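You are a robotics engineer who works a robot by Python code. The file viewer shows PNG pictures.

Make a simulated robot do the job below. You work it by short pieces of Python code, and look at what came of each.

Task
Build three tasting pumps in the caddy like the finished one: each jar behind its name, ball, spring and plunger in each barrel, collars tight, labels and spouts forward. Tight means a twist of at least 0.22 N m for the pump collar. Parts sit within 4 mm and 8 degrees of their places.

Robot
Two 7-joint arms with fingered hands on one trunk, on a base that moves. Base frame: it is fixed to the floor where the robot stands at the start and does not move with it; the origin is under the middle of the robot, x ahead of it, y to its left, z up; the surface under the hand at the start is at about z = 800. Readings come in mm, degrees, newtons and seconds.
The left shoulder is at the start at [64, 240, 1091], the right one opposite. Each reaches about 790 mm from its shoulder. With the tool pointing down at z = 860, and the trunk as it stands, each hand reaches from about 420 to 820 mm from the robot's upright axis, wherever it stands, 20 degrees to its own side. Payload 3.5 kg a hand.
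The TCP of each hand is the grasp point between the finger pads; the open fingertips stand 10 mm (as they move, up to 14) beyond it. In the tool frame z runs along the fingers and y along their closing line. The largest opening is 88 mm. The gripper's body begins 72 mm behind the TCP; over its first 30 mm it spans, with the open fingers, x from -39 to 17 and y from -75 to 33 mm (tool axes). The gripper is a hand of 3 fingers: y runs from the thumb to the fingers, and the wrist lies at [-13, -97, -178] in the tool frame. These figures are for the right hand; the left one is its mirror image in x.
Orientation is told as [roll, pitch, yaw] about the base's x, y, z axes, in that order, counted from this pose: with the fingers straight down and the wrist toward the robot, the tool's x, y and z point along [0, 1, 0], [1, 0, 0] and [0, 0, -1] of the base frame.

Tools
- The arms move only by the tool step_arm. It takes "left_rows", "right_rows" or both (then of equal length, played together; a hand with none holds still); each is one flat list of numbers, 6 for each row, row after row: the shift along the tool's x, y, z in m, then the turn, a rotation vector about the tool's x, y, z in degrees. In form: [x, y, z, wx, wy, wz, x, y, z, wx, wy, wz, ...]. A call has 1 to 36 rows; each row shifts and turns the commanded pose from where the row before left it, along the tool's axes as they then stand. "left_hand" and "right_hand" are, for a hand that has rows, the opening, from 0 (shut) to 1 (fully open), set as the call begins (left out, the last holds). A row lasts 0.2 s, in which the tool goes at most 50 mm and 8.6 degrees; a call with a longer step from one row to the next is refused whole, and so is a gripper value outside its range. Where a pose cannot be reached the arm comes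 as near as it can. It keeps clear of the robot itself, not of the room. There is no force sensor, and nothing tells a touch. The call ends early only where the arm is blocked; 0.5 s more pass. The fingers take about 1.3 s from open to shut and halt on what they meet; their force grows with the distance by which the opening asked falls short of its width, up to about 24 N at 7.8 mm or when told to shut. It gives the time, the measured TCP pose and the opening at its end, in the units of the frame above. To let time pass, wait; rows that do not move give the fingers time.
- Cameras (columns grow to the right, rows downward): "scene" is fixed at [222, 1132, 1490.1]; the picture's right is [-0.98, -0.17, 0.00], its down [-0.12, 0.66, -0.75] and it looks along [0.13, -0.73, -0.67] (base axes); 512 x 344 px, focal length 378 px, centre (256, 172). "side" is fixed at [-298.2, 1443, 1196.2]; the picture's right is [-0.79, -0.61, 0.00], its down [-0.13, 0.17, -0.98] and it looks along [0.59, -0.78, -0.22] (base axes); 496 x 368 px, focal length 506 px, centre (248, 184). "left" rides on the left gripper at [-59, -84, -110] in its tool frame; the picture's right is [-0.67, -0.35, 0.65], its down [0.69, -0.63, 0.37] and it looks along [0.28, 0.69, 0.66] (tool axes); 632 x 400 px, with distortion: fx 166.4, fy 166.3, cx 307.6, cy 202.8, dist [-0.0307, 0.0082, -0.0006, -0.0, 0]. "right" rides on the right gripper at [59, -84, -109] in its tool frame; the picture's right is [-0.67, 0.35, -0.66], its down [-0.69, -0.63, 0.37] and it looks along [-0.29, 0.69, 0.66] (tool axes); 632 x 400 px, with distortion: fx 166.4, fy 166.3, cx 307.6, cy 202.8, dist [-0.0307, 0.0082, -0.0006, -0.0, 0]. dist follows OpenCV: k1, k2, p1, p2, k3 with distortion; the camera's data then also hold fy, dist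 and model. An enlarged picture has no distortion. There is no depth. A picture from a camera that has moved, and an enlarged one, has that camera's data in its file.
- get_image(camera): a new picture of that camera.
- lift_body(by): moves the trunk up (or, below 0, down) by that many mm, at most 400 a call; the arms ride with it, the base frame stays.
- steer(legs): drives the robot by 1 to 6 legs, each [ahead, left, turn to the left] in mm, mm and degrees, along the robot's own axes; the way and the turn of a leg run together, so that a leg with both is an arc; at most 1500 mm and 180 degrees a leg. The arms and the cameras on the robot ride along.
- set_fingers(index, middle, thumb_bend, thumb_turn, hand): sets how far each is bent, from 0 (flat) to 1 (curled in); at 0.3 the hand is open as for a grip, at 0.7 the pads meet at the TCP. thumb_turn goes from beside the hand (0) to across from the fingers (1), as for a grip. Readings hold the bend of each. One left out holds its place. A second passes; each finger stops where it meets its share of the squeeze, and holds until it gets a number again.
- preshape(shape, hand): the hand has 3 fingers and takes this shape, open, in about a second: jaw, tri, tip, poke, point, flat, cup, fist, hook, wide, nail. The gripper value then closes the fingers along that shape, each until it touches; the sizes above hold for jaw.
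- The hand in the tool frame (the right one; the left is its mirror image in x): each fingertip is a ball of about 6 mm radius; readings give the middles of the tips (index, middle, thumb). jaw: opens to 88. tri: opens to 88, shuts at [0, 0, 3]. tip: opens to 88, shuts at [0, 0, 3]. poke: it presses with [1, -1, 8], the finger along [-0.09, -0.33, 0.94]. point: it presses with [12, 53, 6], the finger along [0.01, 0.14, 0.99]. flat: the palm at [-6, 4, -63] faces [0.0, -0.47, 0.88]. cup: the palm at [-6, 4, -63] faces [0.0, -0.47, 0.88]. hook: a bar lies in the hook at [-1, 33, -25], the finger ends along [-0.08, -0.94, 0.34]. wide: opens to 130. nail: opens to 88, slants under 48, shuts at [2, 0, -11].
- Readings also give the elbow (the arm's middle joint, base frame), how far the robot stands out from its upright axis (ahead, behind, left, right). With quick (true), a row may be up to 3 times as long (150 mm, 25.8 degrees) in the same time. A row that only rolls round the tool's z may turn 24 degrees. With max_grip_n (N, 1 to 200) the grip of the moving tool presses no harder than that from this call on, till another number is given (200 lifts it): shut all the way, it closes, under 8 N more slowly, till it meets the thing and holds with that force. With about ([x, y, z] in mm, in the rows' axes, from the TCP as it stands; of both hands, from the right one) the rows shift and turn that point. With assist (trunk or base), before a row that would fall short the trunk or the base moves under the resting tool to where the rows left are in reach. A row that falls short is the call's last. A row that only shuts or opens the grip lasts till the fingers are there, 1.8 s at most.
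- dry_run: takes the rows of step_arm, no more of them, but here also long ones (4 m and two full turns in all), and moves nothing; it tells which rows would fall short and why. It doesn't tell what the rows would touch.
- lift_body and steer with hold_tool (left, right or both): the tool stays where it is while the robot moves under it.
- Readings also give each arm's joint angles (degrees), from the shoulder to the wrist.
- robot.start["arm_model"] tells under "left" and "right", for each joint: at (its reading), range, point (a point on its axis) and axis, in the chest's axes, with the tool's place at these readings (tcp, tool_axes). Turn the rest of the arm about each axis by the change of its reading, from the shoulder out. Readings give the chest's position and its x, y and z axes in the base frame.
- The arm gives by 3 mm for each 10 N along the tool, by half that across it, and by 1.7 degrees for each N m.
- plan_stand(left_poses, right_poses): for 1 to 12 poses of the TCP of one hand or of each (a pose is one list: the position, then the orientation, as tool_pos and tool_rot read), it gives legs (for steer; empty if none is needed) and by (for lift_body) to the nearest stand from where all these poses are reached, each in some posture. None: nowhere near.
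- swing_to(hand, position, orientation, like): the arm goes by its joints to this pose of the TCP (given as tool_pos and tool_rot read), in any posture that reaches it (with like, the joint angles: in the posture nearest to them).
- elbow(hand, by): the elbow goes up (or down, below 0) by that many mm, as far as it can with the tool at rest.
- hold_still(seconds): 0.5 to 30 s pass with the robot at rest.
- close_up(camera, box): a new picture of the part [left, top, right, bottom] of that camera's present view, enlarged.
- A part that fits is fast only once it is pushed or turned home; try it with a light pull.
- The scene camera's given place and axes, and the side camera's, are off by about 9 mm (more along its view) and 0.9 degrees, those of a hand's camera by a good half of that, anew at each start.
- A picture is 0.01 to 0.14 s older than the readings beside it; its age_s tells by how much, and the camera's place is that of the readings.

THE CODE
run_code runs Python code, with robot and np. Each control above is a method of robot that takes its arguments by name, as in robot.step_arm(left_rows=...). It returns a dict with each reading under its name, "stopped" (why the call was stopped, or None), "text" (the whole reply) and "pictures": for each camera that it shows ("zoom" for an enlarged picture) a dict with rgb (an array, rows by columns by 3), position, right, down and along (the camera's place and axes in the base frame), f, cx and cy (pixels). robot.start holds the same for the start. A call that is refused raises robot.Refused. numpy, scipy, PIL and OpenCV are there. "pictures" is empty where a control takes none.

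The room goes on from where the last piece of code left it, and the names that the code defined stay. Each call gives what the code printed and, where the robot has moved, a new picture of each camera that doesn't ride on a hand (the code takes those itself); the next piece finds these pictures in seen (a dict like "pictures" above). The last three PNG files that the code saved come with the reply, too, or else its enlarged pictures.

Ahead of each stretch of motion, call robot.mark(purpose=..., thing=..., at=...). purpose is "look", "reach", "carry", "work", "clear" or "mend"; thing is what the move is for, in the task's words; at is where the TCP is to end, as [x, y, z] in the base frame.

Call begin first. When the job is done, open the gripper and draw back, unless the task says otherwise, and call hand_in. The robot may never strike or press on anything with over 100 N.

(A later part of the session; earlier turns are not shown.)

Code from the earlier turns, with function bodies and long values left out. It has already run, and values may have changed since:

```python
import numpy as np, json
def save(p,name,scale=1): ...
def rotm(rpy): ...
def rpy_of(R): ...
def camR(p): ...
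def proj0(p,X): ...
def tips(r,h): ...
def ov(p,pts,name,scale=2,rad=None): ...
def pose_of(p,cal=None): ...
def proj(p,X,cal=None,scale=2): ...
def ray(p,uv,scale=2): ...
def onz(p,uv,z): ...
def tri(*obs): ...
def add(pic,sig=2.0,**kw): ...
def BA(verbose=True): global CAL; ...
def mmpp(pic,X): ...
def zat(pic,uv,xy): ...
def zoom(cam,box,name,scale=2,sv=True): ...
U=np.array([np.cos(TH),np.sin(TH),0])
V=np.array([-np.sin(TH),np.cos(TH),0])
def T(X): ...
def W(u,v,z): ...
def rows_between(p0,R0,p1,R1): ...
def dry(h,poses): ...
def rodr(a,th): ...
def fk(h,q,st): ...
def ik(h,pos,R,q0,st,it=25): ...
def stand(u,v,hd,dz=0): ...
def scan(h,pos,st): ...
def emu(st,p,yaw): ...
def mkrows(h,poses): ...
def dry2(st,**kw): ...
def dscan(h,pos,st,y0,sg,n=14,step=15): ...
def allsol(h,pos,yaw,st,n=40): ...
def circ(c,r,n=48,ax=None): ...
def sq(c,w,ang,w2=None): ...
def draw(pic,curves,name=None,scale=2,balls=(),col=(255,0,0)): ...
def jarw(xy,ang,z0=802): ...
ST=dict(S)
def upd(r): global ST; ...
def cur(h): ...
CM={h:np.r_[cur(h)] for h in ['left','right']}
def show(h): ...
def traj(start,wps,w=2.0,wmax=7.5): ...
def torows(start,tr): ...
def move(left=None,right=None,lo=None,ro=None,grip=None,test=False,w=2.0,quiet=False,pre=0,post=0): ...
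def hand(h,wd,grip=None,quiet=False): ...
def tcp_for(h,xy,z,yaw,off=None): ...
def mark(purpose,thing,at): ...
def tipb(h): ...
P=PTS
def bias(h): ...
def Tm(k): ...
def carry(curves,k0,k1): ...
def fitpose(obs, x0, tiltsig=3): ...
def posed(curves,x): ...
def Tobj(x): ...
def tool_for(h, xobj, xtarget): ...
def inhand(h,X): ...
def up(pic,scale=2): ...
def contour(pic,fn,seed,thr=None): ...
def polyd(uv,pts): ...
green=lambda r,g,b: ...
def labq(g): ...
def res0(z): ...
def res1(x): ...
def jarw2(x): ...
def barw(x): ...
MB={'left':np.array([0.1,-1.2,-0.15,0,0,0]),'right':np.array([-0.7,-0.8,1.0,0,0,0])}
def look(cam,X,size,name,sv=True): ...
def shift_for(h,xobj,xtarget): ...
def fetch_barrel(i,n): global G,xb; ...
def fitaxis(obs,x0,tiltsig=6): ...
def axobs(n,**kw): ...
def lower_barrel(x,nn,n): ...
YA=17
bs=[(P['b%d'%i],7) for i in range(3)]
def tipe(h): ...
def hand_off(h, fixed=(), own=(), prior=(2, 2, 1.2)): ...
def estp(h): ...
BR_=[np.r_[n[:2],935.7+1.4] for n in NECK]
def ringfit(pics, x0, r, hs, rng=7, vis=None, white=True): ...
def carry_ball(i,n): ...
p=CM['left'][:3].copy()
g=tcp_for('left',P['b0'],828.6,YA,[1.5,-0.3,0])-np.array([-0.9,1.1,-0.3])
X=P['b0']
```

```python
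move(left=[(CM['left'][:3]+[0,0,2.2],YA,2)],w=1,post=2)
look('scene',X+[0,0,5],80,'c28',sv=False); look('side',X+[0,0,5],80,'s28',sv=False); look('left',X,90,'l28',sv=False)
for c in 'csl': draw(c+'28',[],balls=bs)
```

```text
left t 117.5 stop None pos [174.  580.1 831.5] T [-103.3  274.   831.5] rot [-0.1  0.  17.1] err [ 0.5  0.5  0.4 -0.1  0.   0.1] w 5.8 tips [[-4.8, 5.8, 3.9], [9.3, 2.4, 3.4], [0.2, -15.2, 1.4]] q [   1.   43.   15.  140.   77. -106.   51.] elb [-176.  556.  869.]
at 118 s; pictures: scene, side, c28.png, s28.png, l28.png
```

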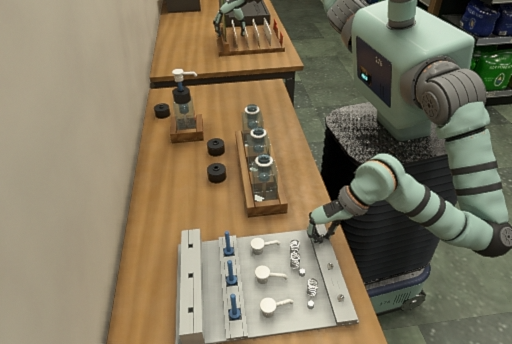

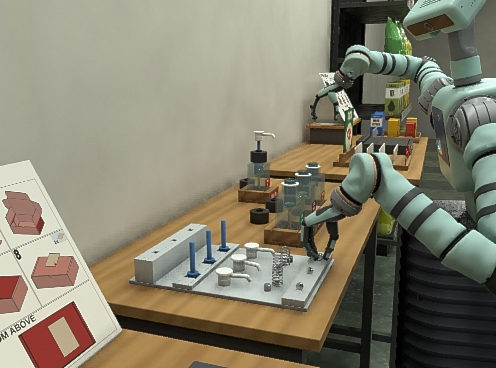

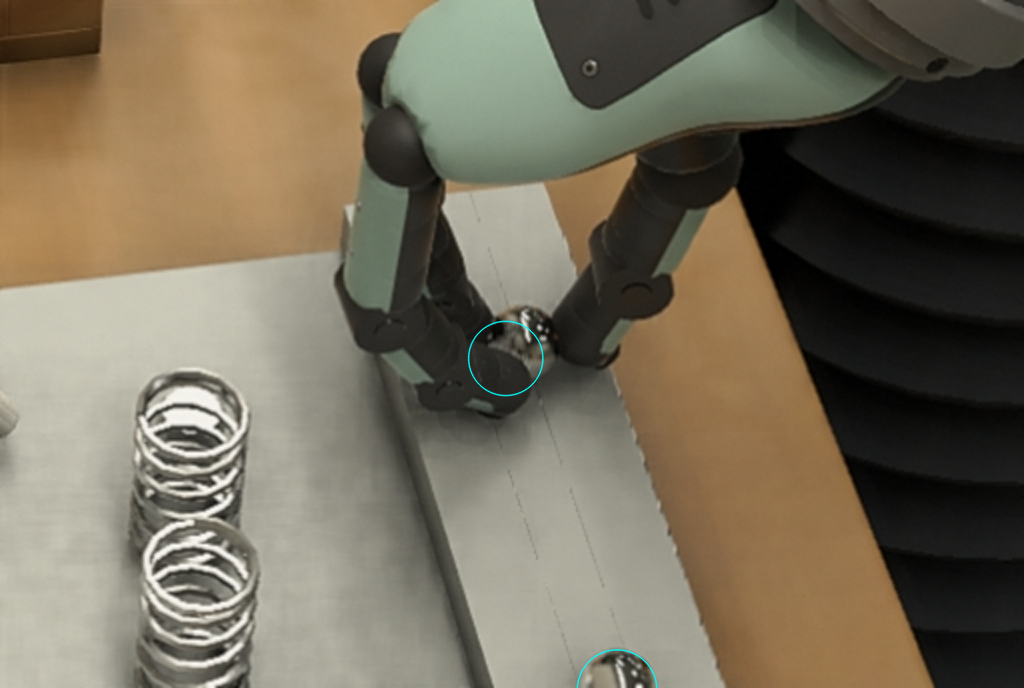

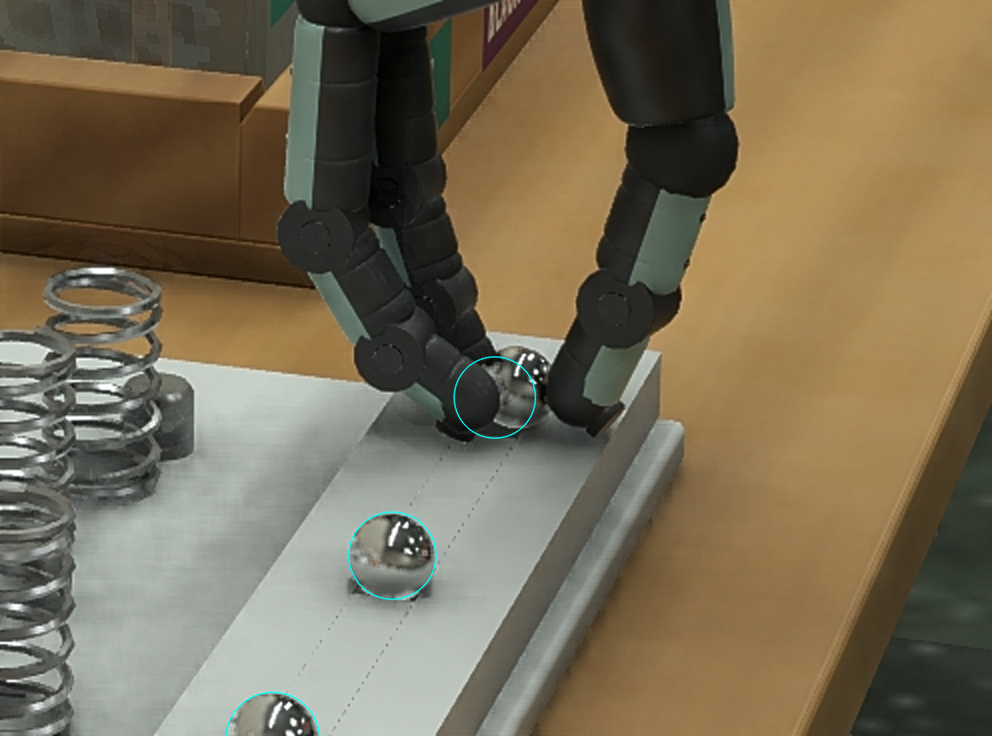

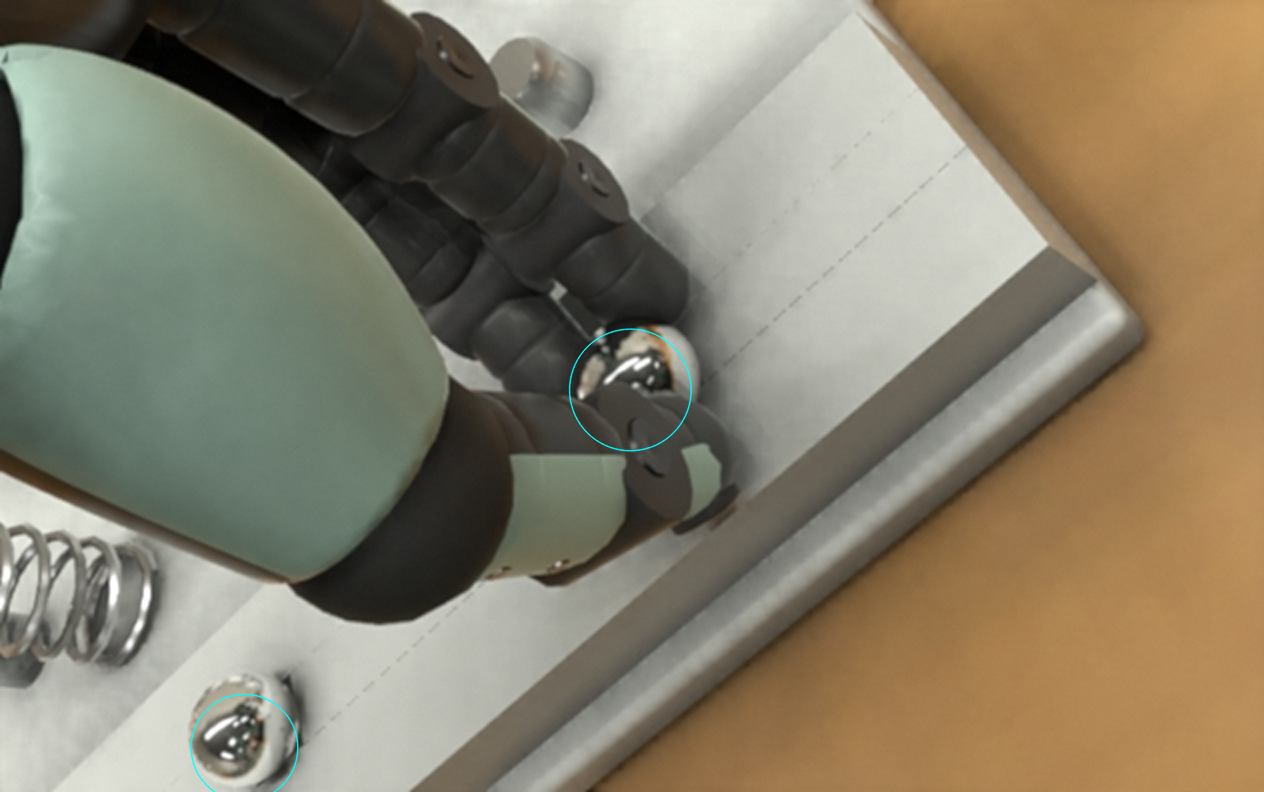

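```python
mark('carry','ball',tcp_for('left',BR_[0],961.5,YA))
move(left=[(CM['left'][:3]+[0,0,7],YA,3)],w=1)
look('scene',X+[0,0,5],80,'c29',sv=False); look('side',X+[0,0,5],80,'s29',sv=False); look('left',X,90,'l29',sv=False)
for c in 'csl': draw(c+'29',[],balls=bs)
```

```text
left t 118.5 stop None pos [175.  579.1 837. ] T [-102.7  272.7  837. ] rot [-0.2  0.1 17. ] err [ 1.5 -0.5 -1.1 -0.2  0.1  0. ] w 5.8 tips [[-4.8, 5.8, 3.9], [9.3, 2.4, 3.4], [0.2, -15.2, 1.4]] q [   2.   44.   15.  140.   78. -107.   53.] elb [-172.  563.  872.]
at 119 s; pictures: scene, side, c29.png, s29.png, l29.png
```

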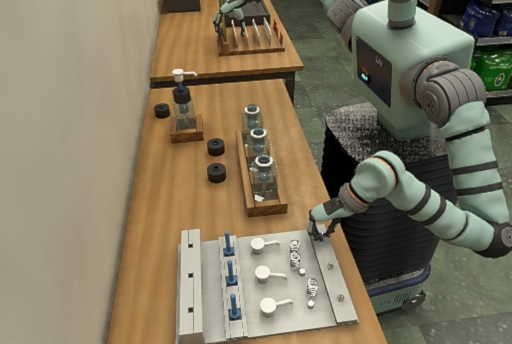

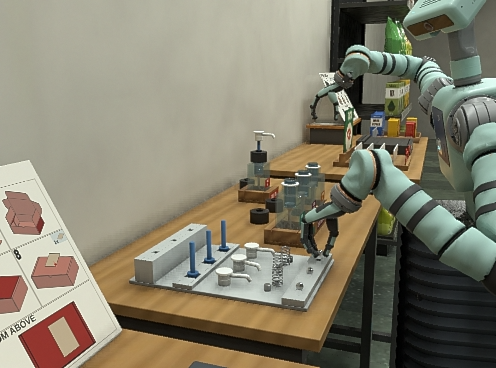

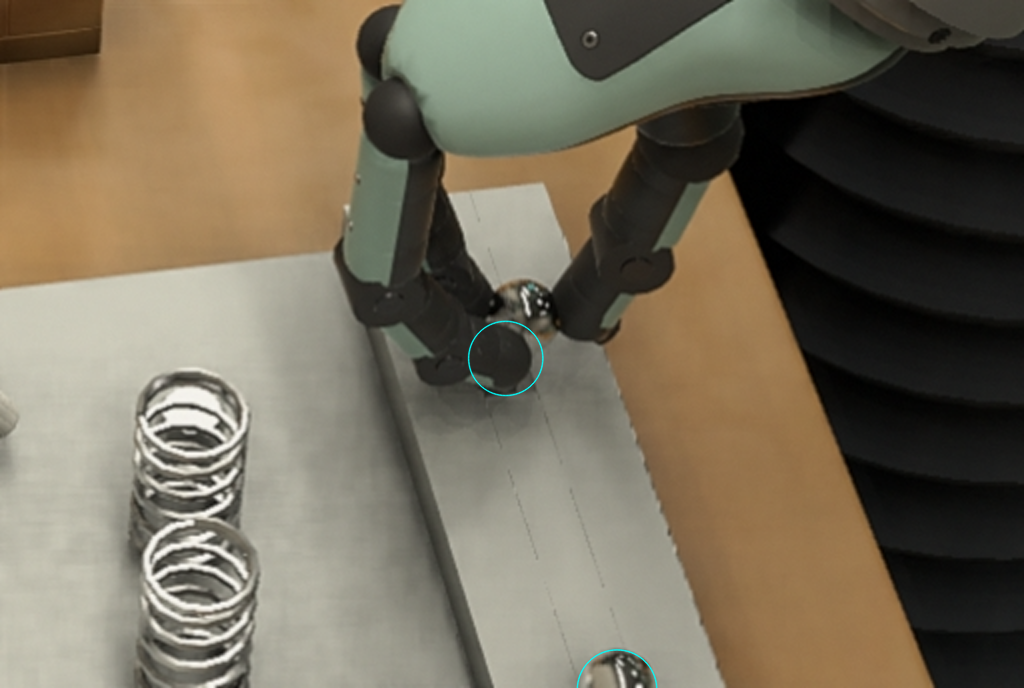

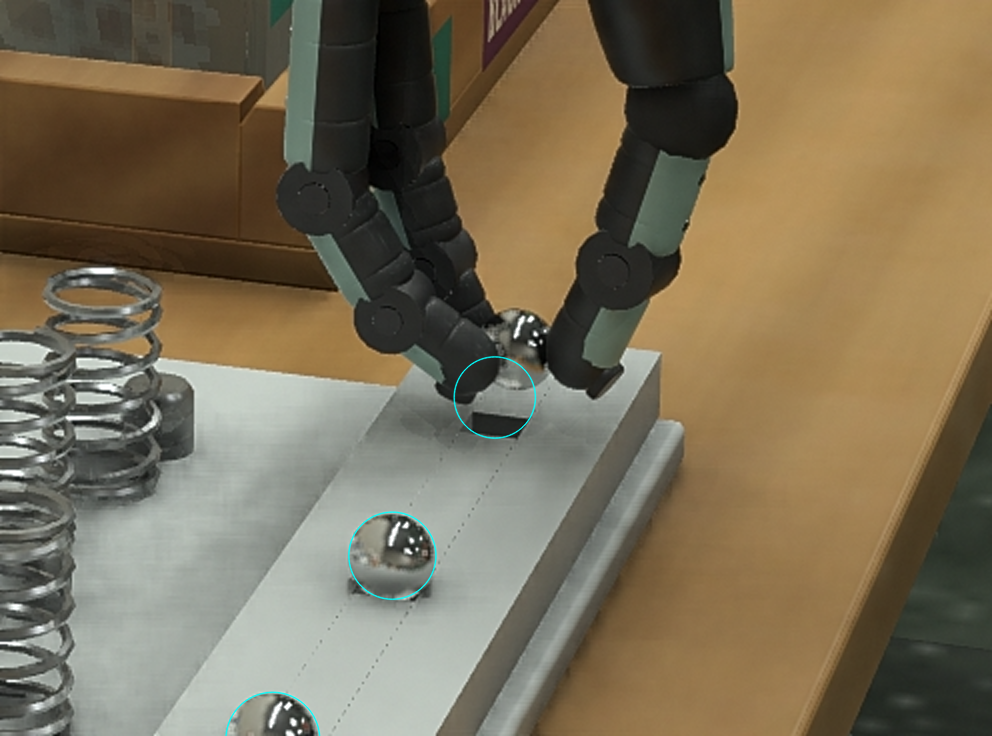

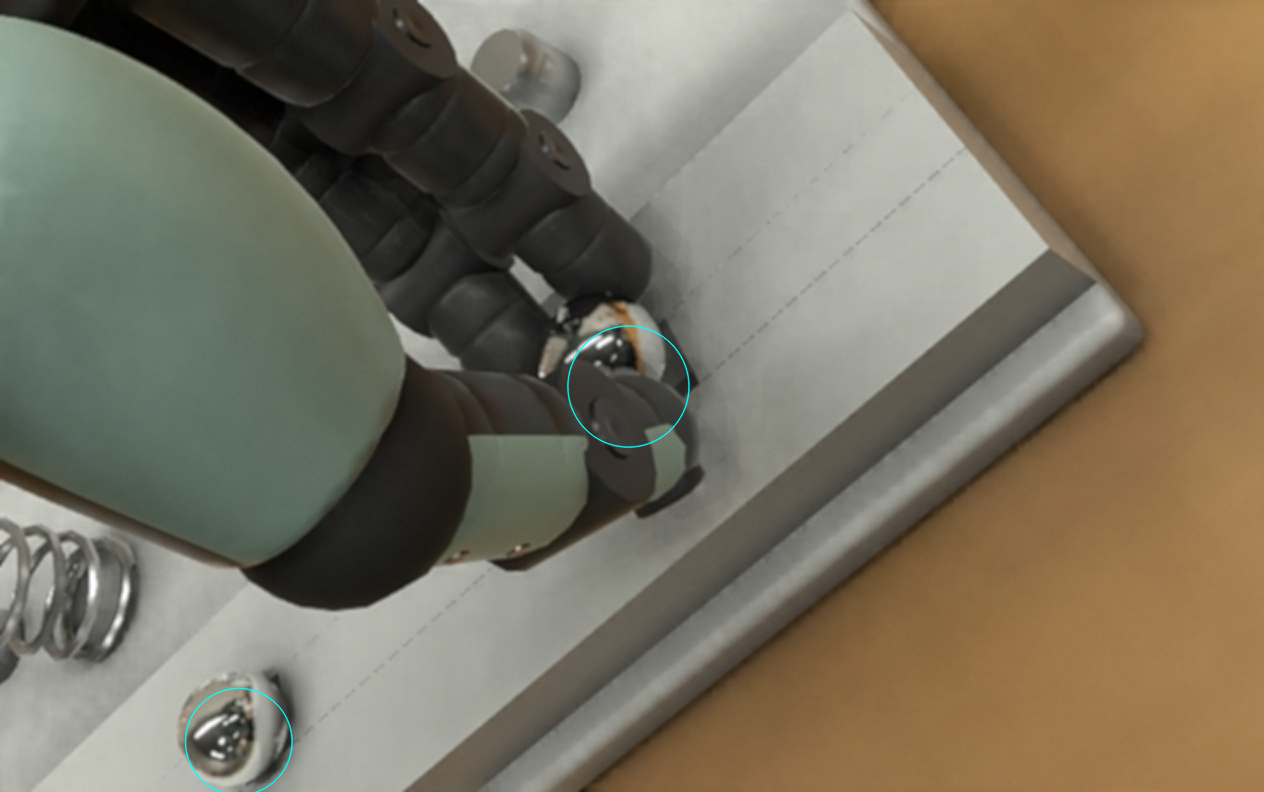

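```python
bx,e=tri(('c29',(523,316)),('s29',(514,349))); print(T(bx),e)
def inh(h,X): k=estp(h); return rotm(k[3:]).T@(np.array(X)-k[:3])
ob_=inh('left',bx); print(ob_.round(1))
def carry_ball(i,n,off):
    k=tcp_for('left',BR_[i],961.5,YA,[off[0],off[1],0])-MB['left'][:3]
    mark('carry','ball',k); p=CM['left'][:3].copy(); t=T(p)
    wp=[(p+[0,0,28],YA,14),(W(-25,min(t[1]-30,300) if i<2 else 270,965),YA,36)]
    if i<2: wp+=[(W(0,180,988),YA,36)]
    wp+=[(k+[0,0,26]+35*V,YA,38),(k+[0,0,12],YA,16),(k,YA,8)]
    move(left=wp)
    X=BR_[i]+[0,0,15]
    look('scene',X,80,'c'+n,sv=False); look('side',X,80,'s'+n,sv=False); look('left',X,90,'l'+n,sv=False)
    for c in 'csl': draw(c+n,[circ(BR_[i]+[0,0,10.3],r) for r in(15,11.7)],balls=[(BR_[i]+[0,0,20],7)])
carry_ball(0,'30',[1.0,-4.5])
```

```text
[-107.7  274.   834.5] [0.4, 0.4]
[ 1.3 -4.8  2.7]
left t 123.2 stop None pos [391.9 238.5 959.5] T [   6.2 -116.1  959.5] rot [-0.1  0.1 17. ] err [ 1.  -1.8 -1.8 -0.1  0.1  0. ] w 6.9 tips [[-6.0, 6.9, 2.9], [8.4, 2.6, 2.1], [-0.3, -13.9, 2.2]] q [  94.   23.  -61.  112.  100. -134.  139.] elb [ 224.  497. 1078.]
at 123 s; pictures: scene, side, c30.png, s30.png, l30.png
```

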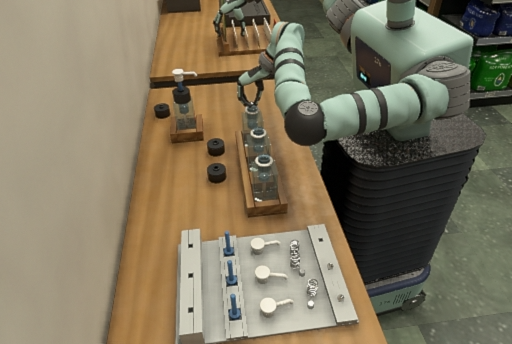

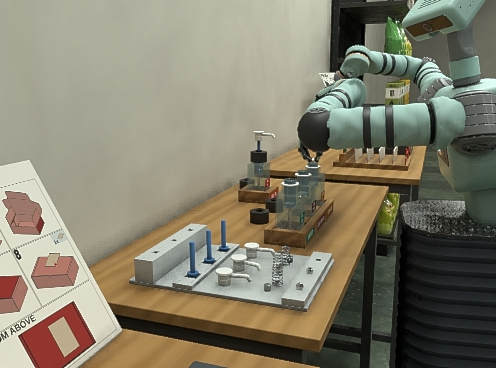

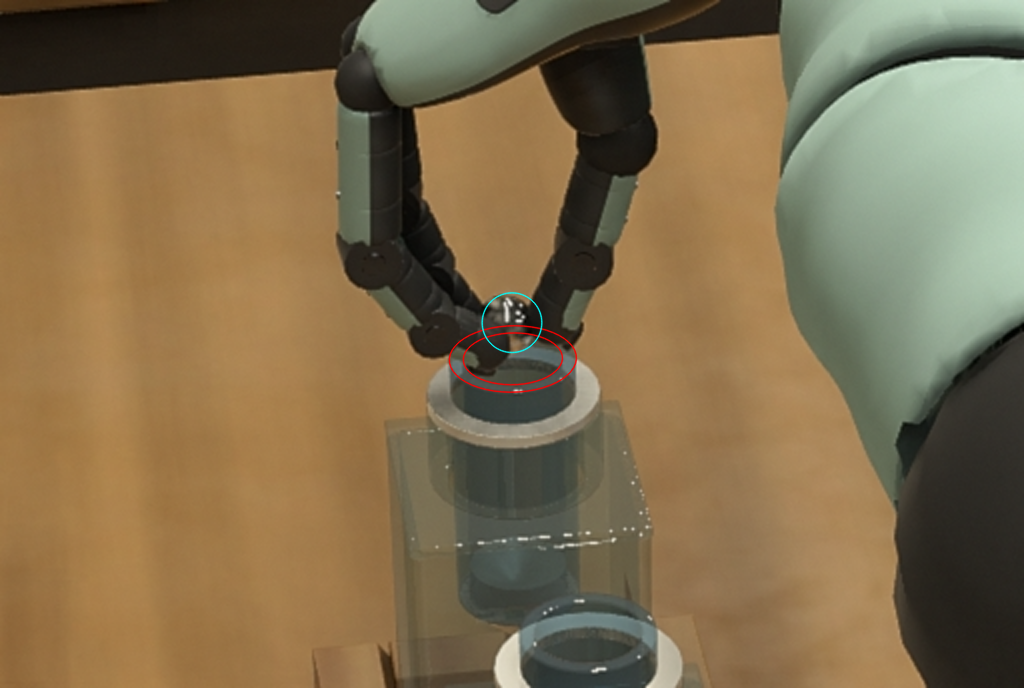

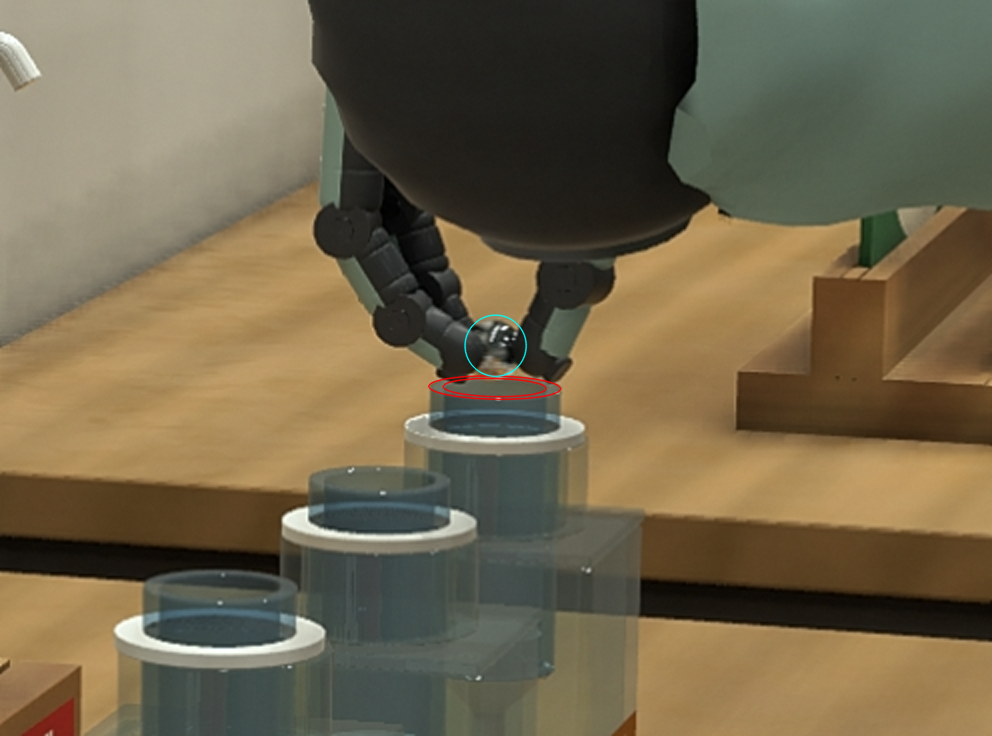

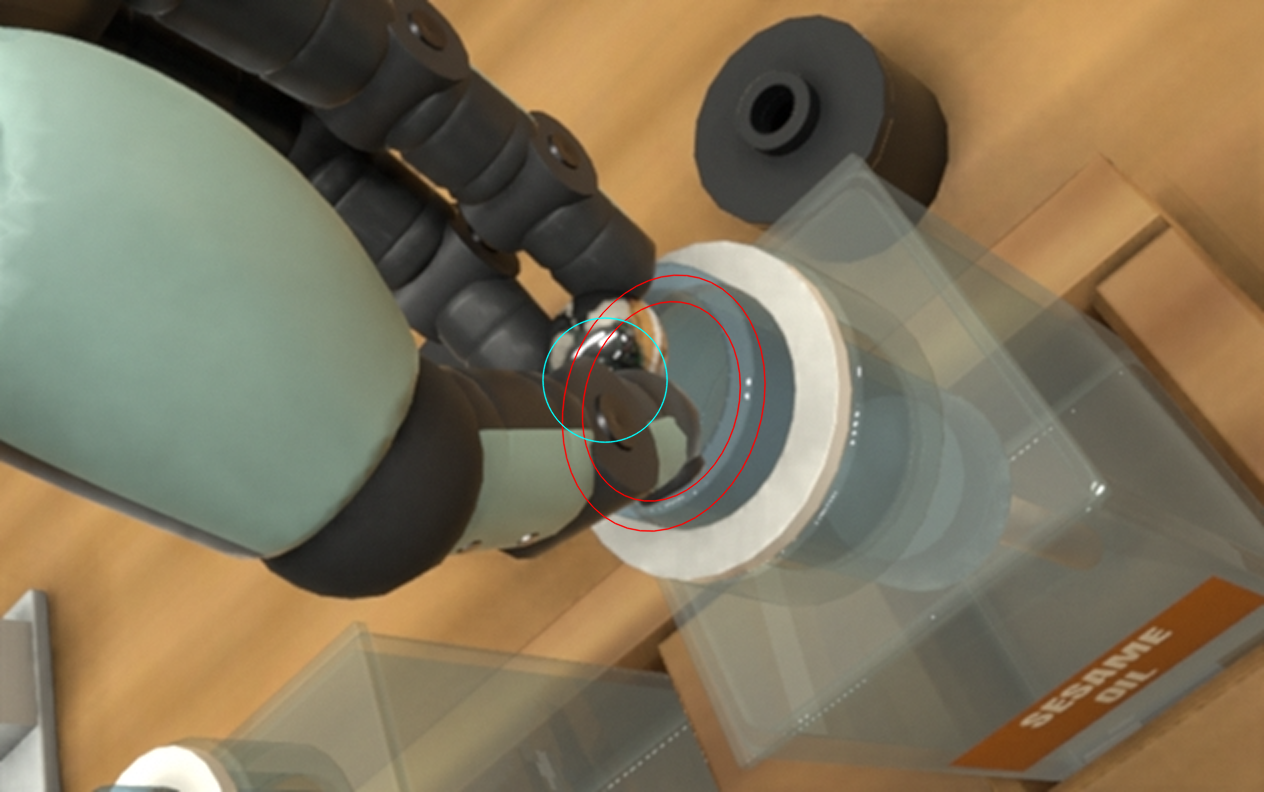

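```python
hand('left',19)
X=BR_[0]-[0,0,20]
look('scene',X,100,'c31'); look('side',X,100,'s31'); look('left',X,110,'l31')
```

```text
left t 125.0 stop None pos [392.  240.4 959.5] T [   6.8 -114.3  959.5] rot [-0.1  0.1 17. ] err [ 1.1  0.1 -1.8 -0.1  0.1  0. ] w 17.6 tips [[-5.0, 14.0, 4.4], [9.1, 15.0, 2.4], [-0.5, -15.8, 3.3]] q [  94.   24.  -60.  112.  100. -134.  139.] elb [ 222.  501. 1075.]
at 125 s; pictures: scene, side, c31.png, s31.png, l31.png
```

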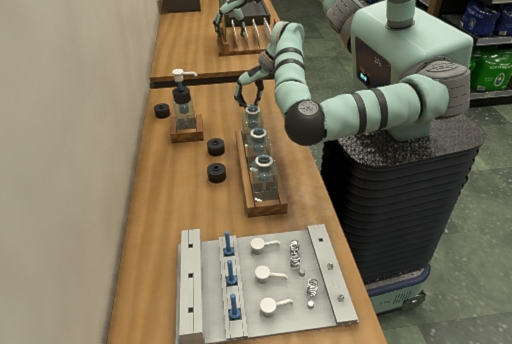

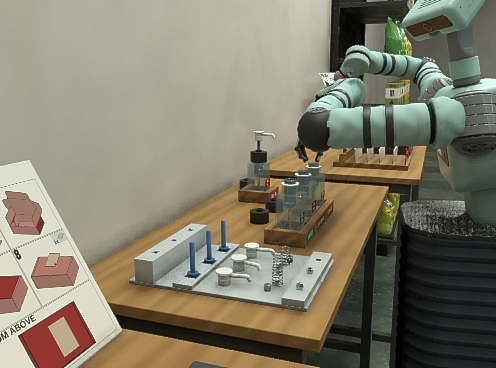

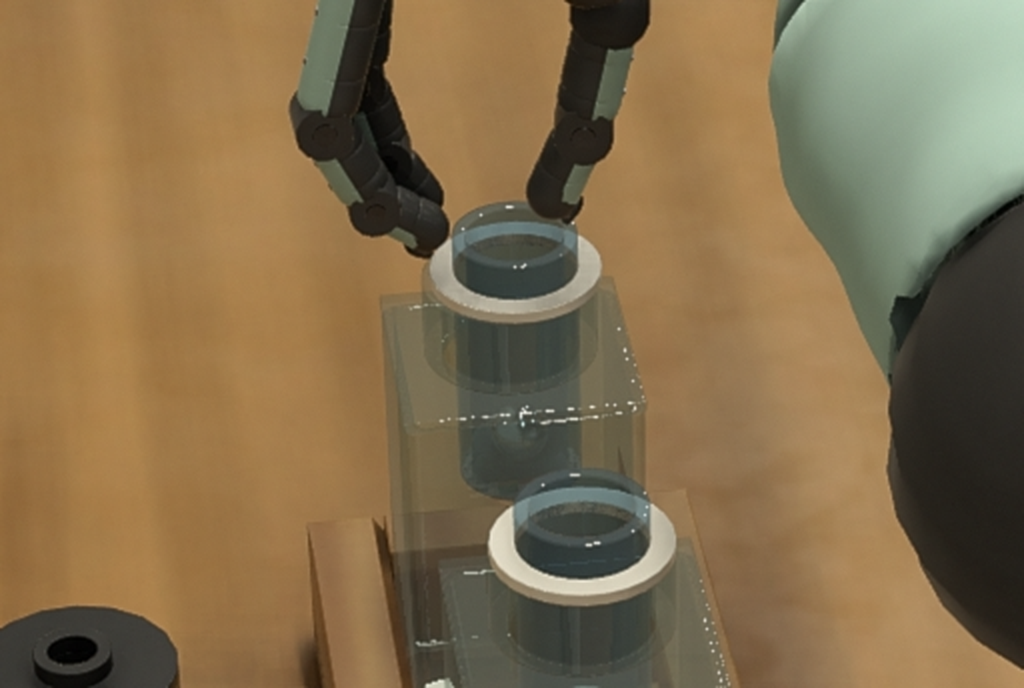

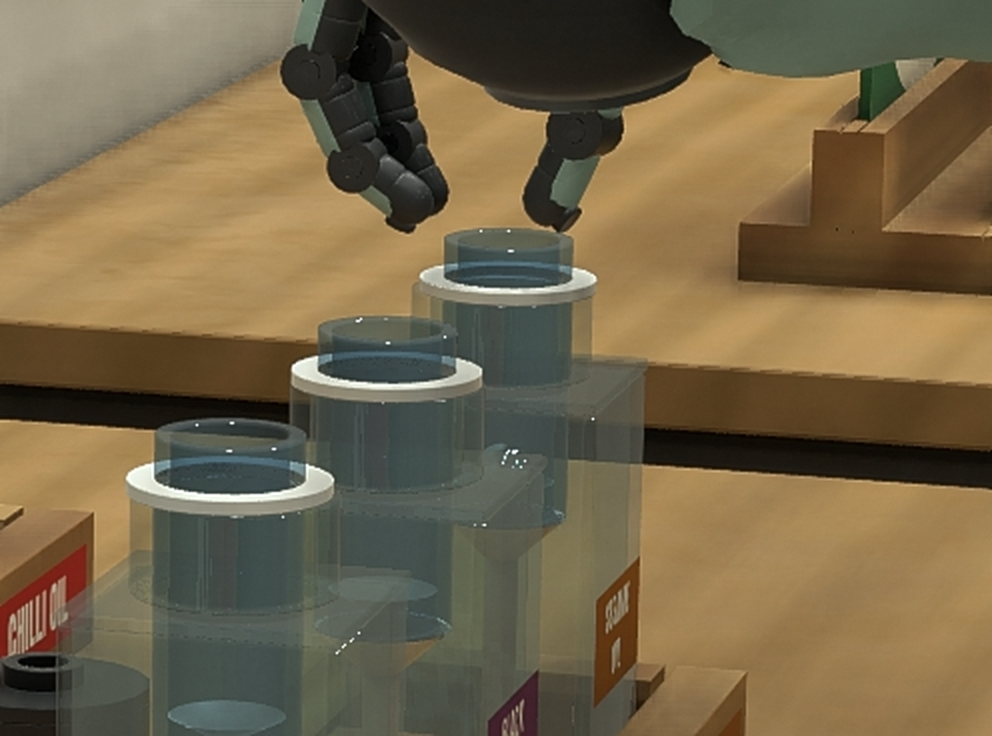

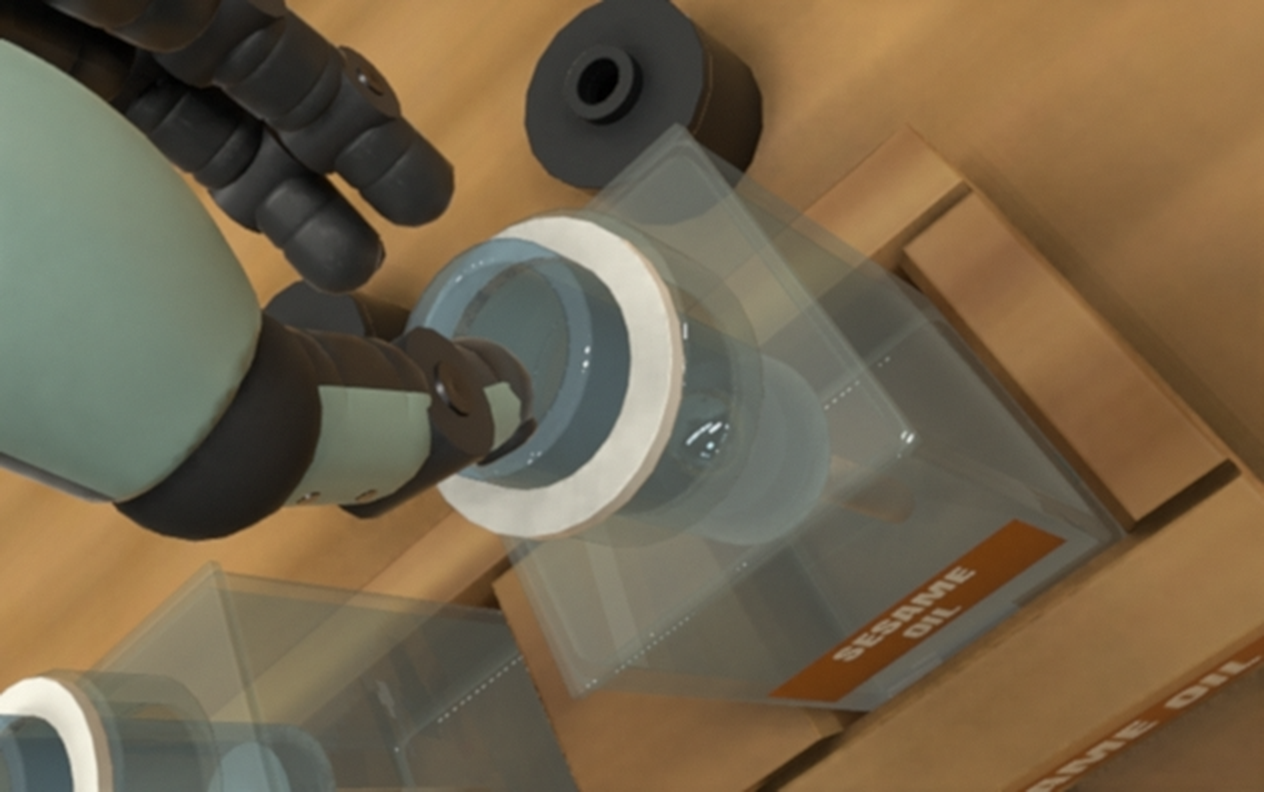

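```python
print('ball',T(tri(('c31',(520,430)),('s31',(508,468)),('l31',(700,440)))[0]),'model',zat('s_model',(434,436),P['mh']))
YL=107; EB=np.array([-0.3,0.6,0.0])
def reach_ball(i,n,test=False):
    b=P['b%d'%i]; p=CM['left'][:3].copy(); a=CM['left'][3:].copy()
    g=tcp_for('left',b,830.6,YL,[1.8,1.8,0])-EB; g2=g-5.5*V
    wp=[(p+[0,0,24]+10*V,a,14),(W(0,200,988),50,40),(g+[0,0,70]+15*U,YL,36),(g+[0,0,16],YL,20),(g,YL,6),(g,YL,6),(g2,YL,2.5)]
    if not test: mark('reach','ball',g2)
    return wp,g,g2
wp,g,g2=reach_ball(1,'32',True)
move(left=wp[:5],test=True)
print(allsol('left',g,YL,ST,12))
```

```text
ball [  -1.3 -111.5  894.7] model (np.float64(893.7), 0.5)
25 rows; ['left hand would fall short: row 19, 20, 22 (row 19: joint 3, 7 at its end (1 is at the shoulder); short by 10.0 mm and 2.0 degrees; another posture of the arm reaches the last pose; with assist the robot looks for a place from which the rows are in reach)', 'left fingertips at the last pose, as now bent (base frame): [[154.0, 667.0, 825.0], [141.0, 663.0, 826.0], [158.0, 636.0, 826.0]]']
[[  30.   -3.   27.  128.   14. -149.   95.   41.  398.  805.]
 [  42.  -20.   45.  129.  -19. -118.   61.  108.  331.  840.]]
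at 125 s; pictures: scene, side
```

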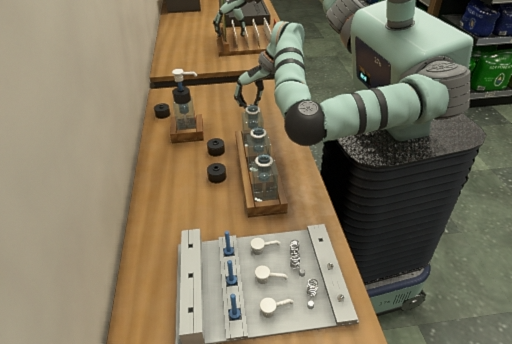

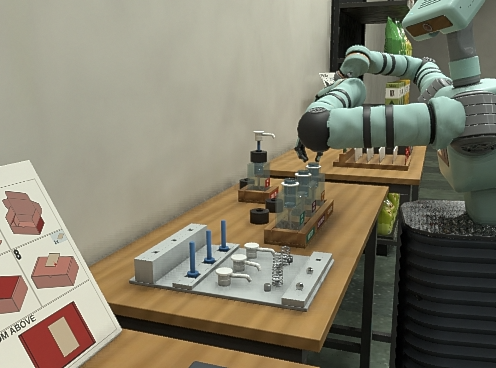

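```python
def ball_wp(i,YL,start=None):
    b=P['b%d'%i]; p=CM['left'][:3].copy(); a=CM['left'][3:].copy()
    g=tcp_for('left',b,830.6,YL,[1.8,1.8,0])-EB; g2=g-5.5*rotm([0,0,YL])[:,1]
    return [(p+[0,0,24]+10*V,a,14),(W(10,210,988),(17+YL)/2,40),(g+[0,0,70]+15*U,YL,36),(g+[0,0,16],YL,20),(g,YL,6),(g2,YL,2.5)],g,g2
for y in (70,-40):
    wp,g,g2=ball_wp(1,y); move(left=wp,test=True); print(allsol('left',g,y,ST,14))
```

```text
25 rows; ['every row is in reach', 'left fingertips at the last pose, as now bent (base frame): [[161.0, 657.0, 825.0], [148.0, 662.0, 826.0], [145.0, 630.0, 827.0]]']
[[  15.   14.   24.  136.   51. -144.   82.  -59.  460.  798.]
 [  10.   29.   17.  136.   63. -144.   99. -109.  515.  825.]
 [   4.   63.    3.  135.   72. -124.  121. -169.  618.  948.]
 [   7.   85.  -10.  135.   71. -105.  131. -163.  654. 1052.]
 [   8.   88.  -12.  135.   71. -102.  132. -159.  656. 1066.]
 [  22.   99.  -32.  136.   69.  -92.  137. -141.  661. 1119.]
 [ -64.  119.   47.  131.   65.  -77.  142. -104.  647. 1186.]
 [ -64.  119.   47.  131.   65.  -77.  142. -104.  647. 1186.]
 [ -57.  120.   39.  131.   65.  -76.  143.  -99.  645. 1192.]
 [ 123.   99. -145.  136.   58.  -78.  146.  -92.  655. 1196.]
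 [ -49.  123.   30.  131.   64.  -74.  145.  -91.  642. 1202.]
 [ -43.  125.   24.  132.   63.  -71.  146.  -82.  638. 1212.]
 [ -41.  126.   21.  132.   63.  -70.  147.  -79.  637. 1216.]
 [ -40.  127.   20.  132.   63.  -69.  148.  -76.  636. 1218.]]
25 rows; ['every row is in reach', 'left fingertips at the last pose, as now bent (base frame): [[153.0, 642.0, 826.0], [162.0, 653.0, 827.0], [133.0, 666.0, 827.0]]']
[[  19.   32.   37.  107.  143. -162.   13.  -78.  551.  845.]
 [  19.   32.   37.  107.  143. -162.   13.  -78.  551.  845.]
 [  10.   46.   28.  107.  128. -126.  -11. -137.  584.  885.]
 [   7.   52.   24.  107.  126. -115.  -17. -155.  597.  908.]
 [   2.   64.   18.  106.  127.  -97.  -26. -181.  619.  959.]
 [   0.   67.   16.  106.  127.  -93.  -28. -184.  623.  971.]
 [  -3.   76.   11.  106.  130.  -81.  -35. -191.  636. 1016.]
 [  -3.  103.  -11.  106.  -55.   51.   89. -161.  650. 1143.]]
at 125 s; pictures: scene, side
```

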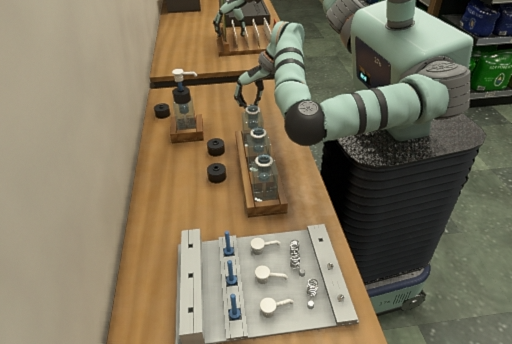

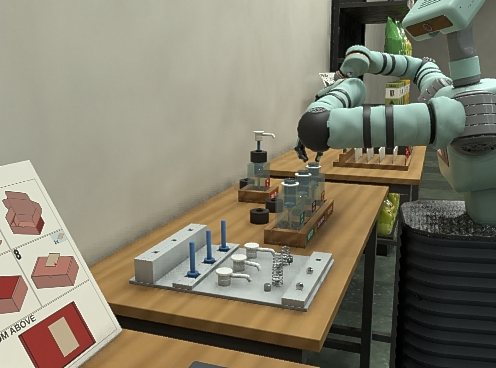

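```python
YL=70
wp,g,g2=ball_wp(1,YL); mark('reach','ball',g2)
move(left=wp[:5])
X=P['b1']
look('scene',X+[0,0,5],80,'c32',sv=False); look('side',X+[0,0,5],80,'s32',sv=False); look('left',X,90,'l32',sv=False)
for c in 'csl': draw(c+'32',[],balls=bs[1:]+tipe('left'))
print(inh('left',X).round(1))
```

```text
left t 130.0 stop None pos [151.1 649.2 830. ] T [-105.2  346.8  830. ] rot [-0.2 -0.2 69.7] err [-0.4 -1.6 -0.6 -0.2 -0.2 -0.3] w 17.8 tips [[-5.0, 14.0, 4.4], [8.9, 15.5, 3.2], [-0.5, -15.8, 3.3]] q [ 23.  98. -33. 137.  68. -93. 138.] elb [-140.  663. 1119.]
[2.5 3.8 4.1]
at 130 s; pictures: scene, side, c32.png, s32.png, l32.png
```

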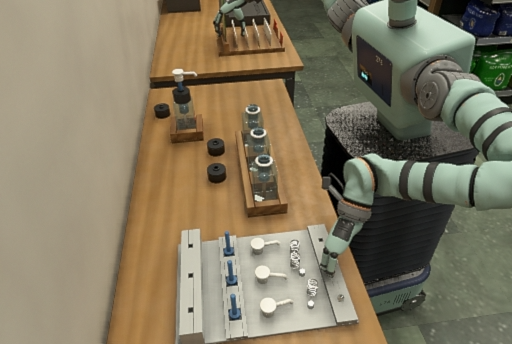

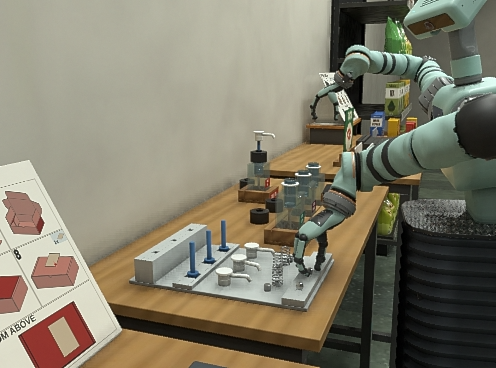

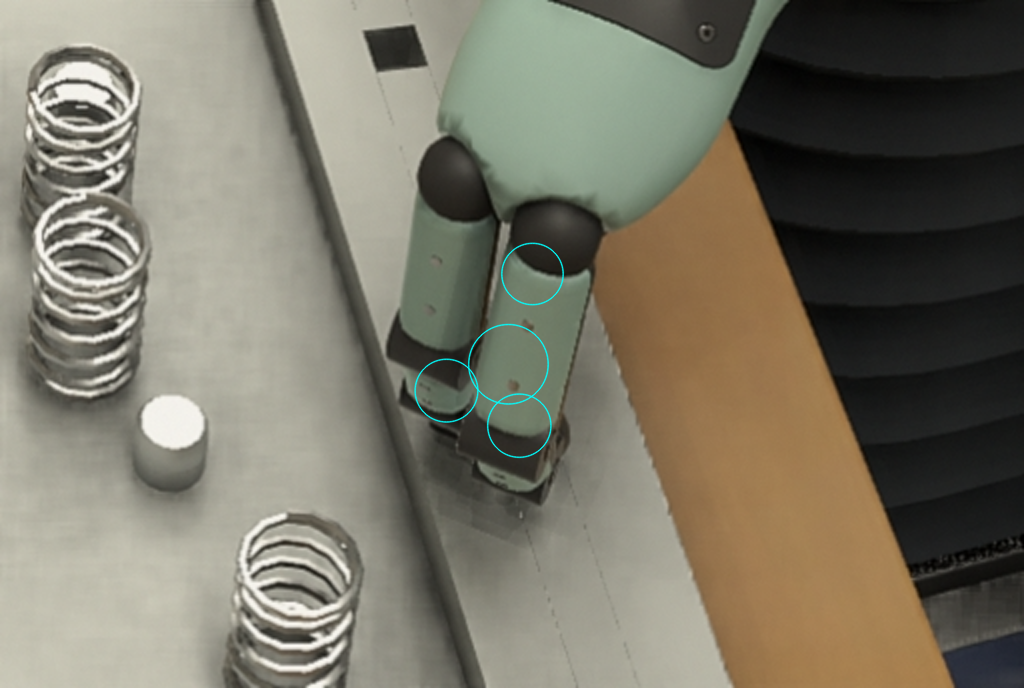

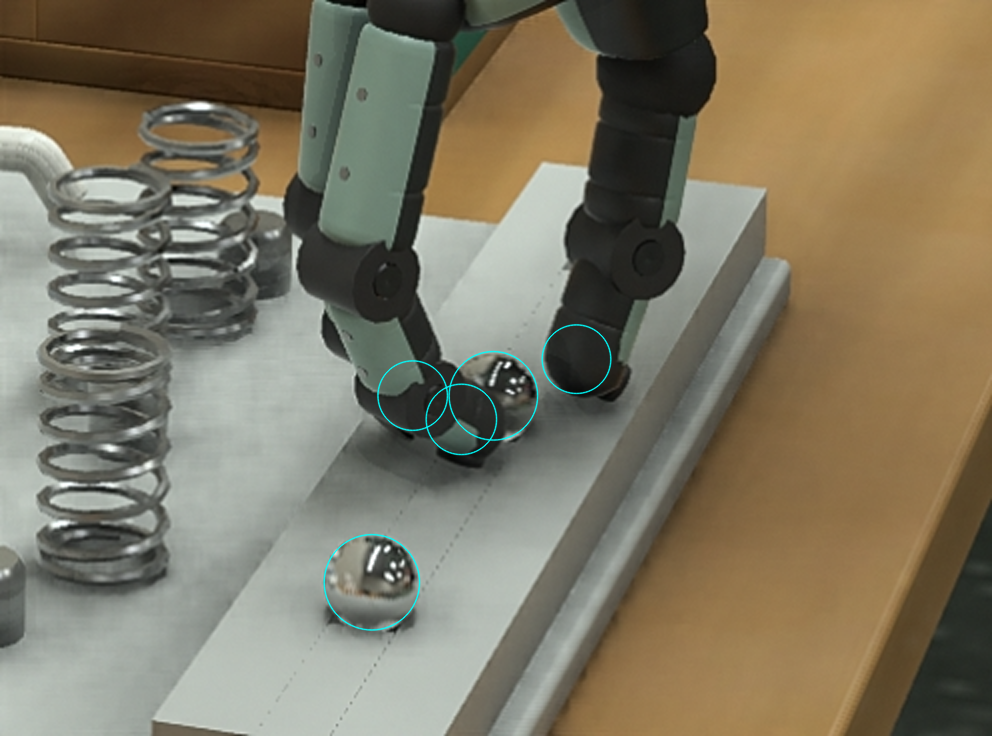

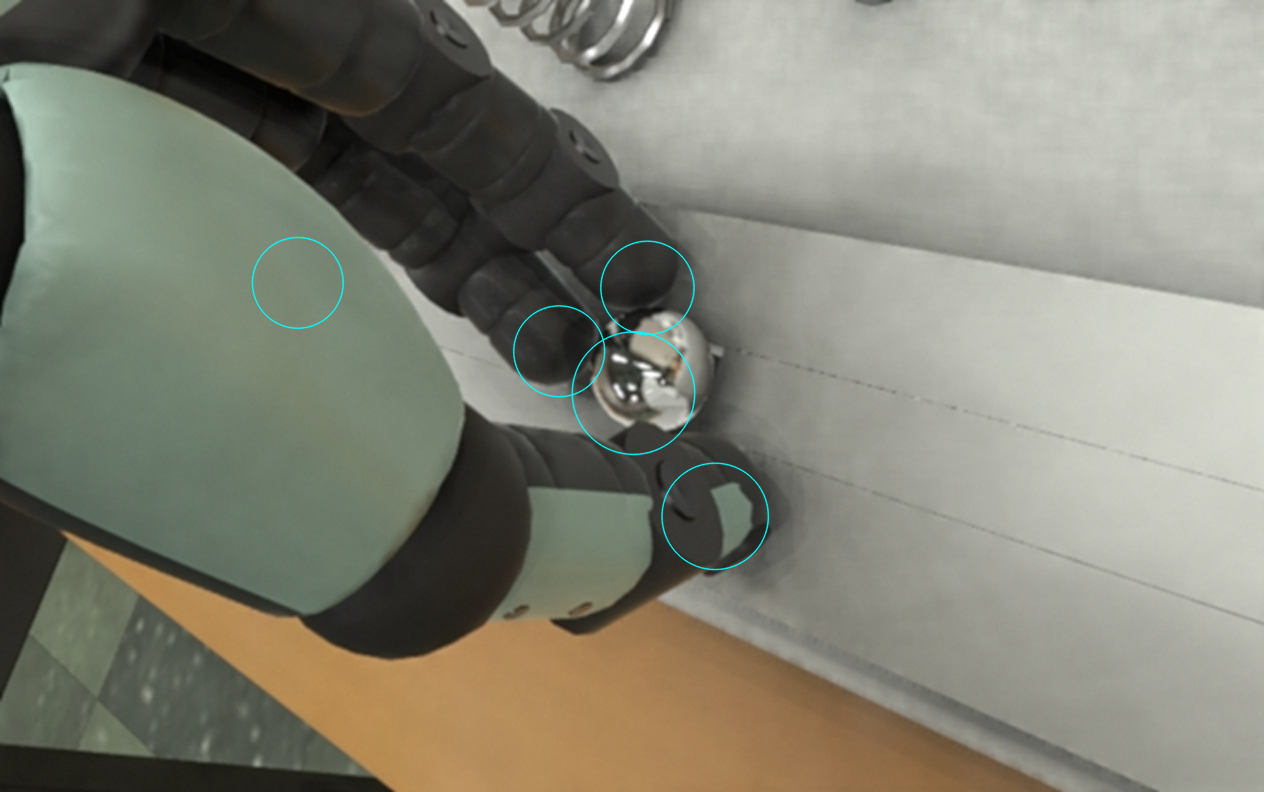

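```python
move(left=[(CM['left'][:3]-4.3*rotm([0,0,YL])[:,1],YL,2.5)],w=1)
hand('left',0,grip=5)
look('side',X+[0,0,5],80,'s33',sv=False); look('left',X,90,'l33',sv=False)
for c in 'sl': draw(c+'33',[],balls=bs[1:])
```

```text
left t 130.9 stop None pos [150.6 646.1 830.6] T [-106.6  343.9  830.6] rot [-0.2 -0.2 69.6] err [ 0.6 -0.7  0.  -0.2 -0.2 -0.4] w 18.2 tips [[-4.8, 16.4, 4.0], [9.0, 15.6, 3.1], [-0.6, -17.3, 2.0]] q [ 23.  98. -33. 138.  69. -94. 138.] elb [-144.  666. 1118.]
left t 132.4 stop None pos [150.4 645.6 830.7] T [-106.9  343.5  830.7] rot [-0.2 -0.2 69.7] err [ 0.4 -1.2  0.1 -0.2 -0.2 -0.3] w 5.2 tips [[-4.8, 13.0, 3.5], [9.6, 5.0, 2.6], [1.2, -8.4, 2.3]] q [ 23.  98. -33. 138.  69. -94. 139.] elb [-141.  663. 1118.]
at 132 s; pictures: scene, side, s33.png, l33.png
```

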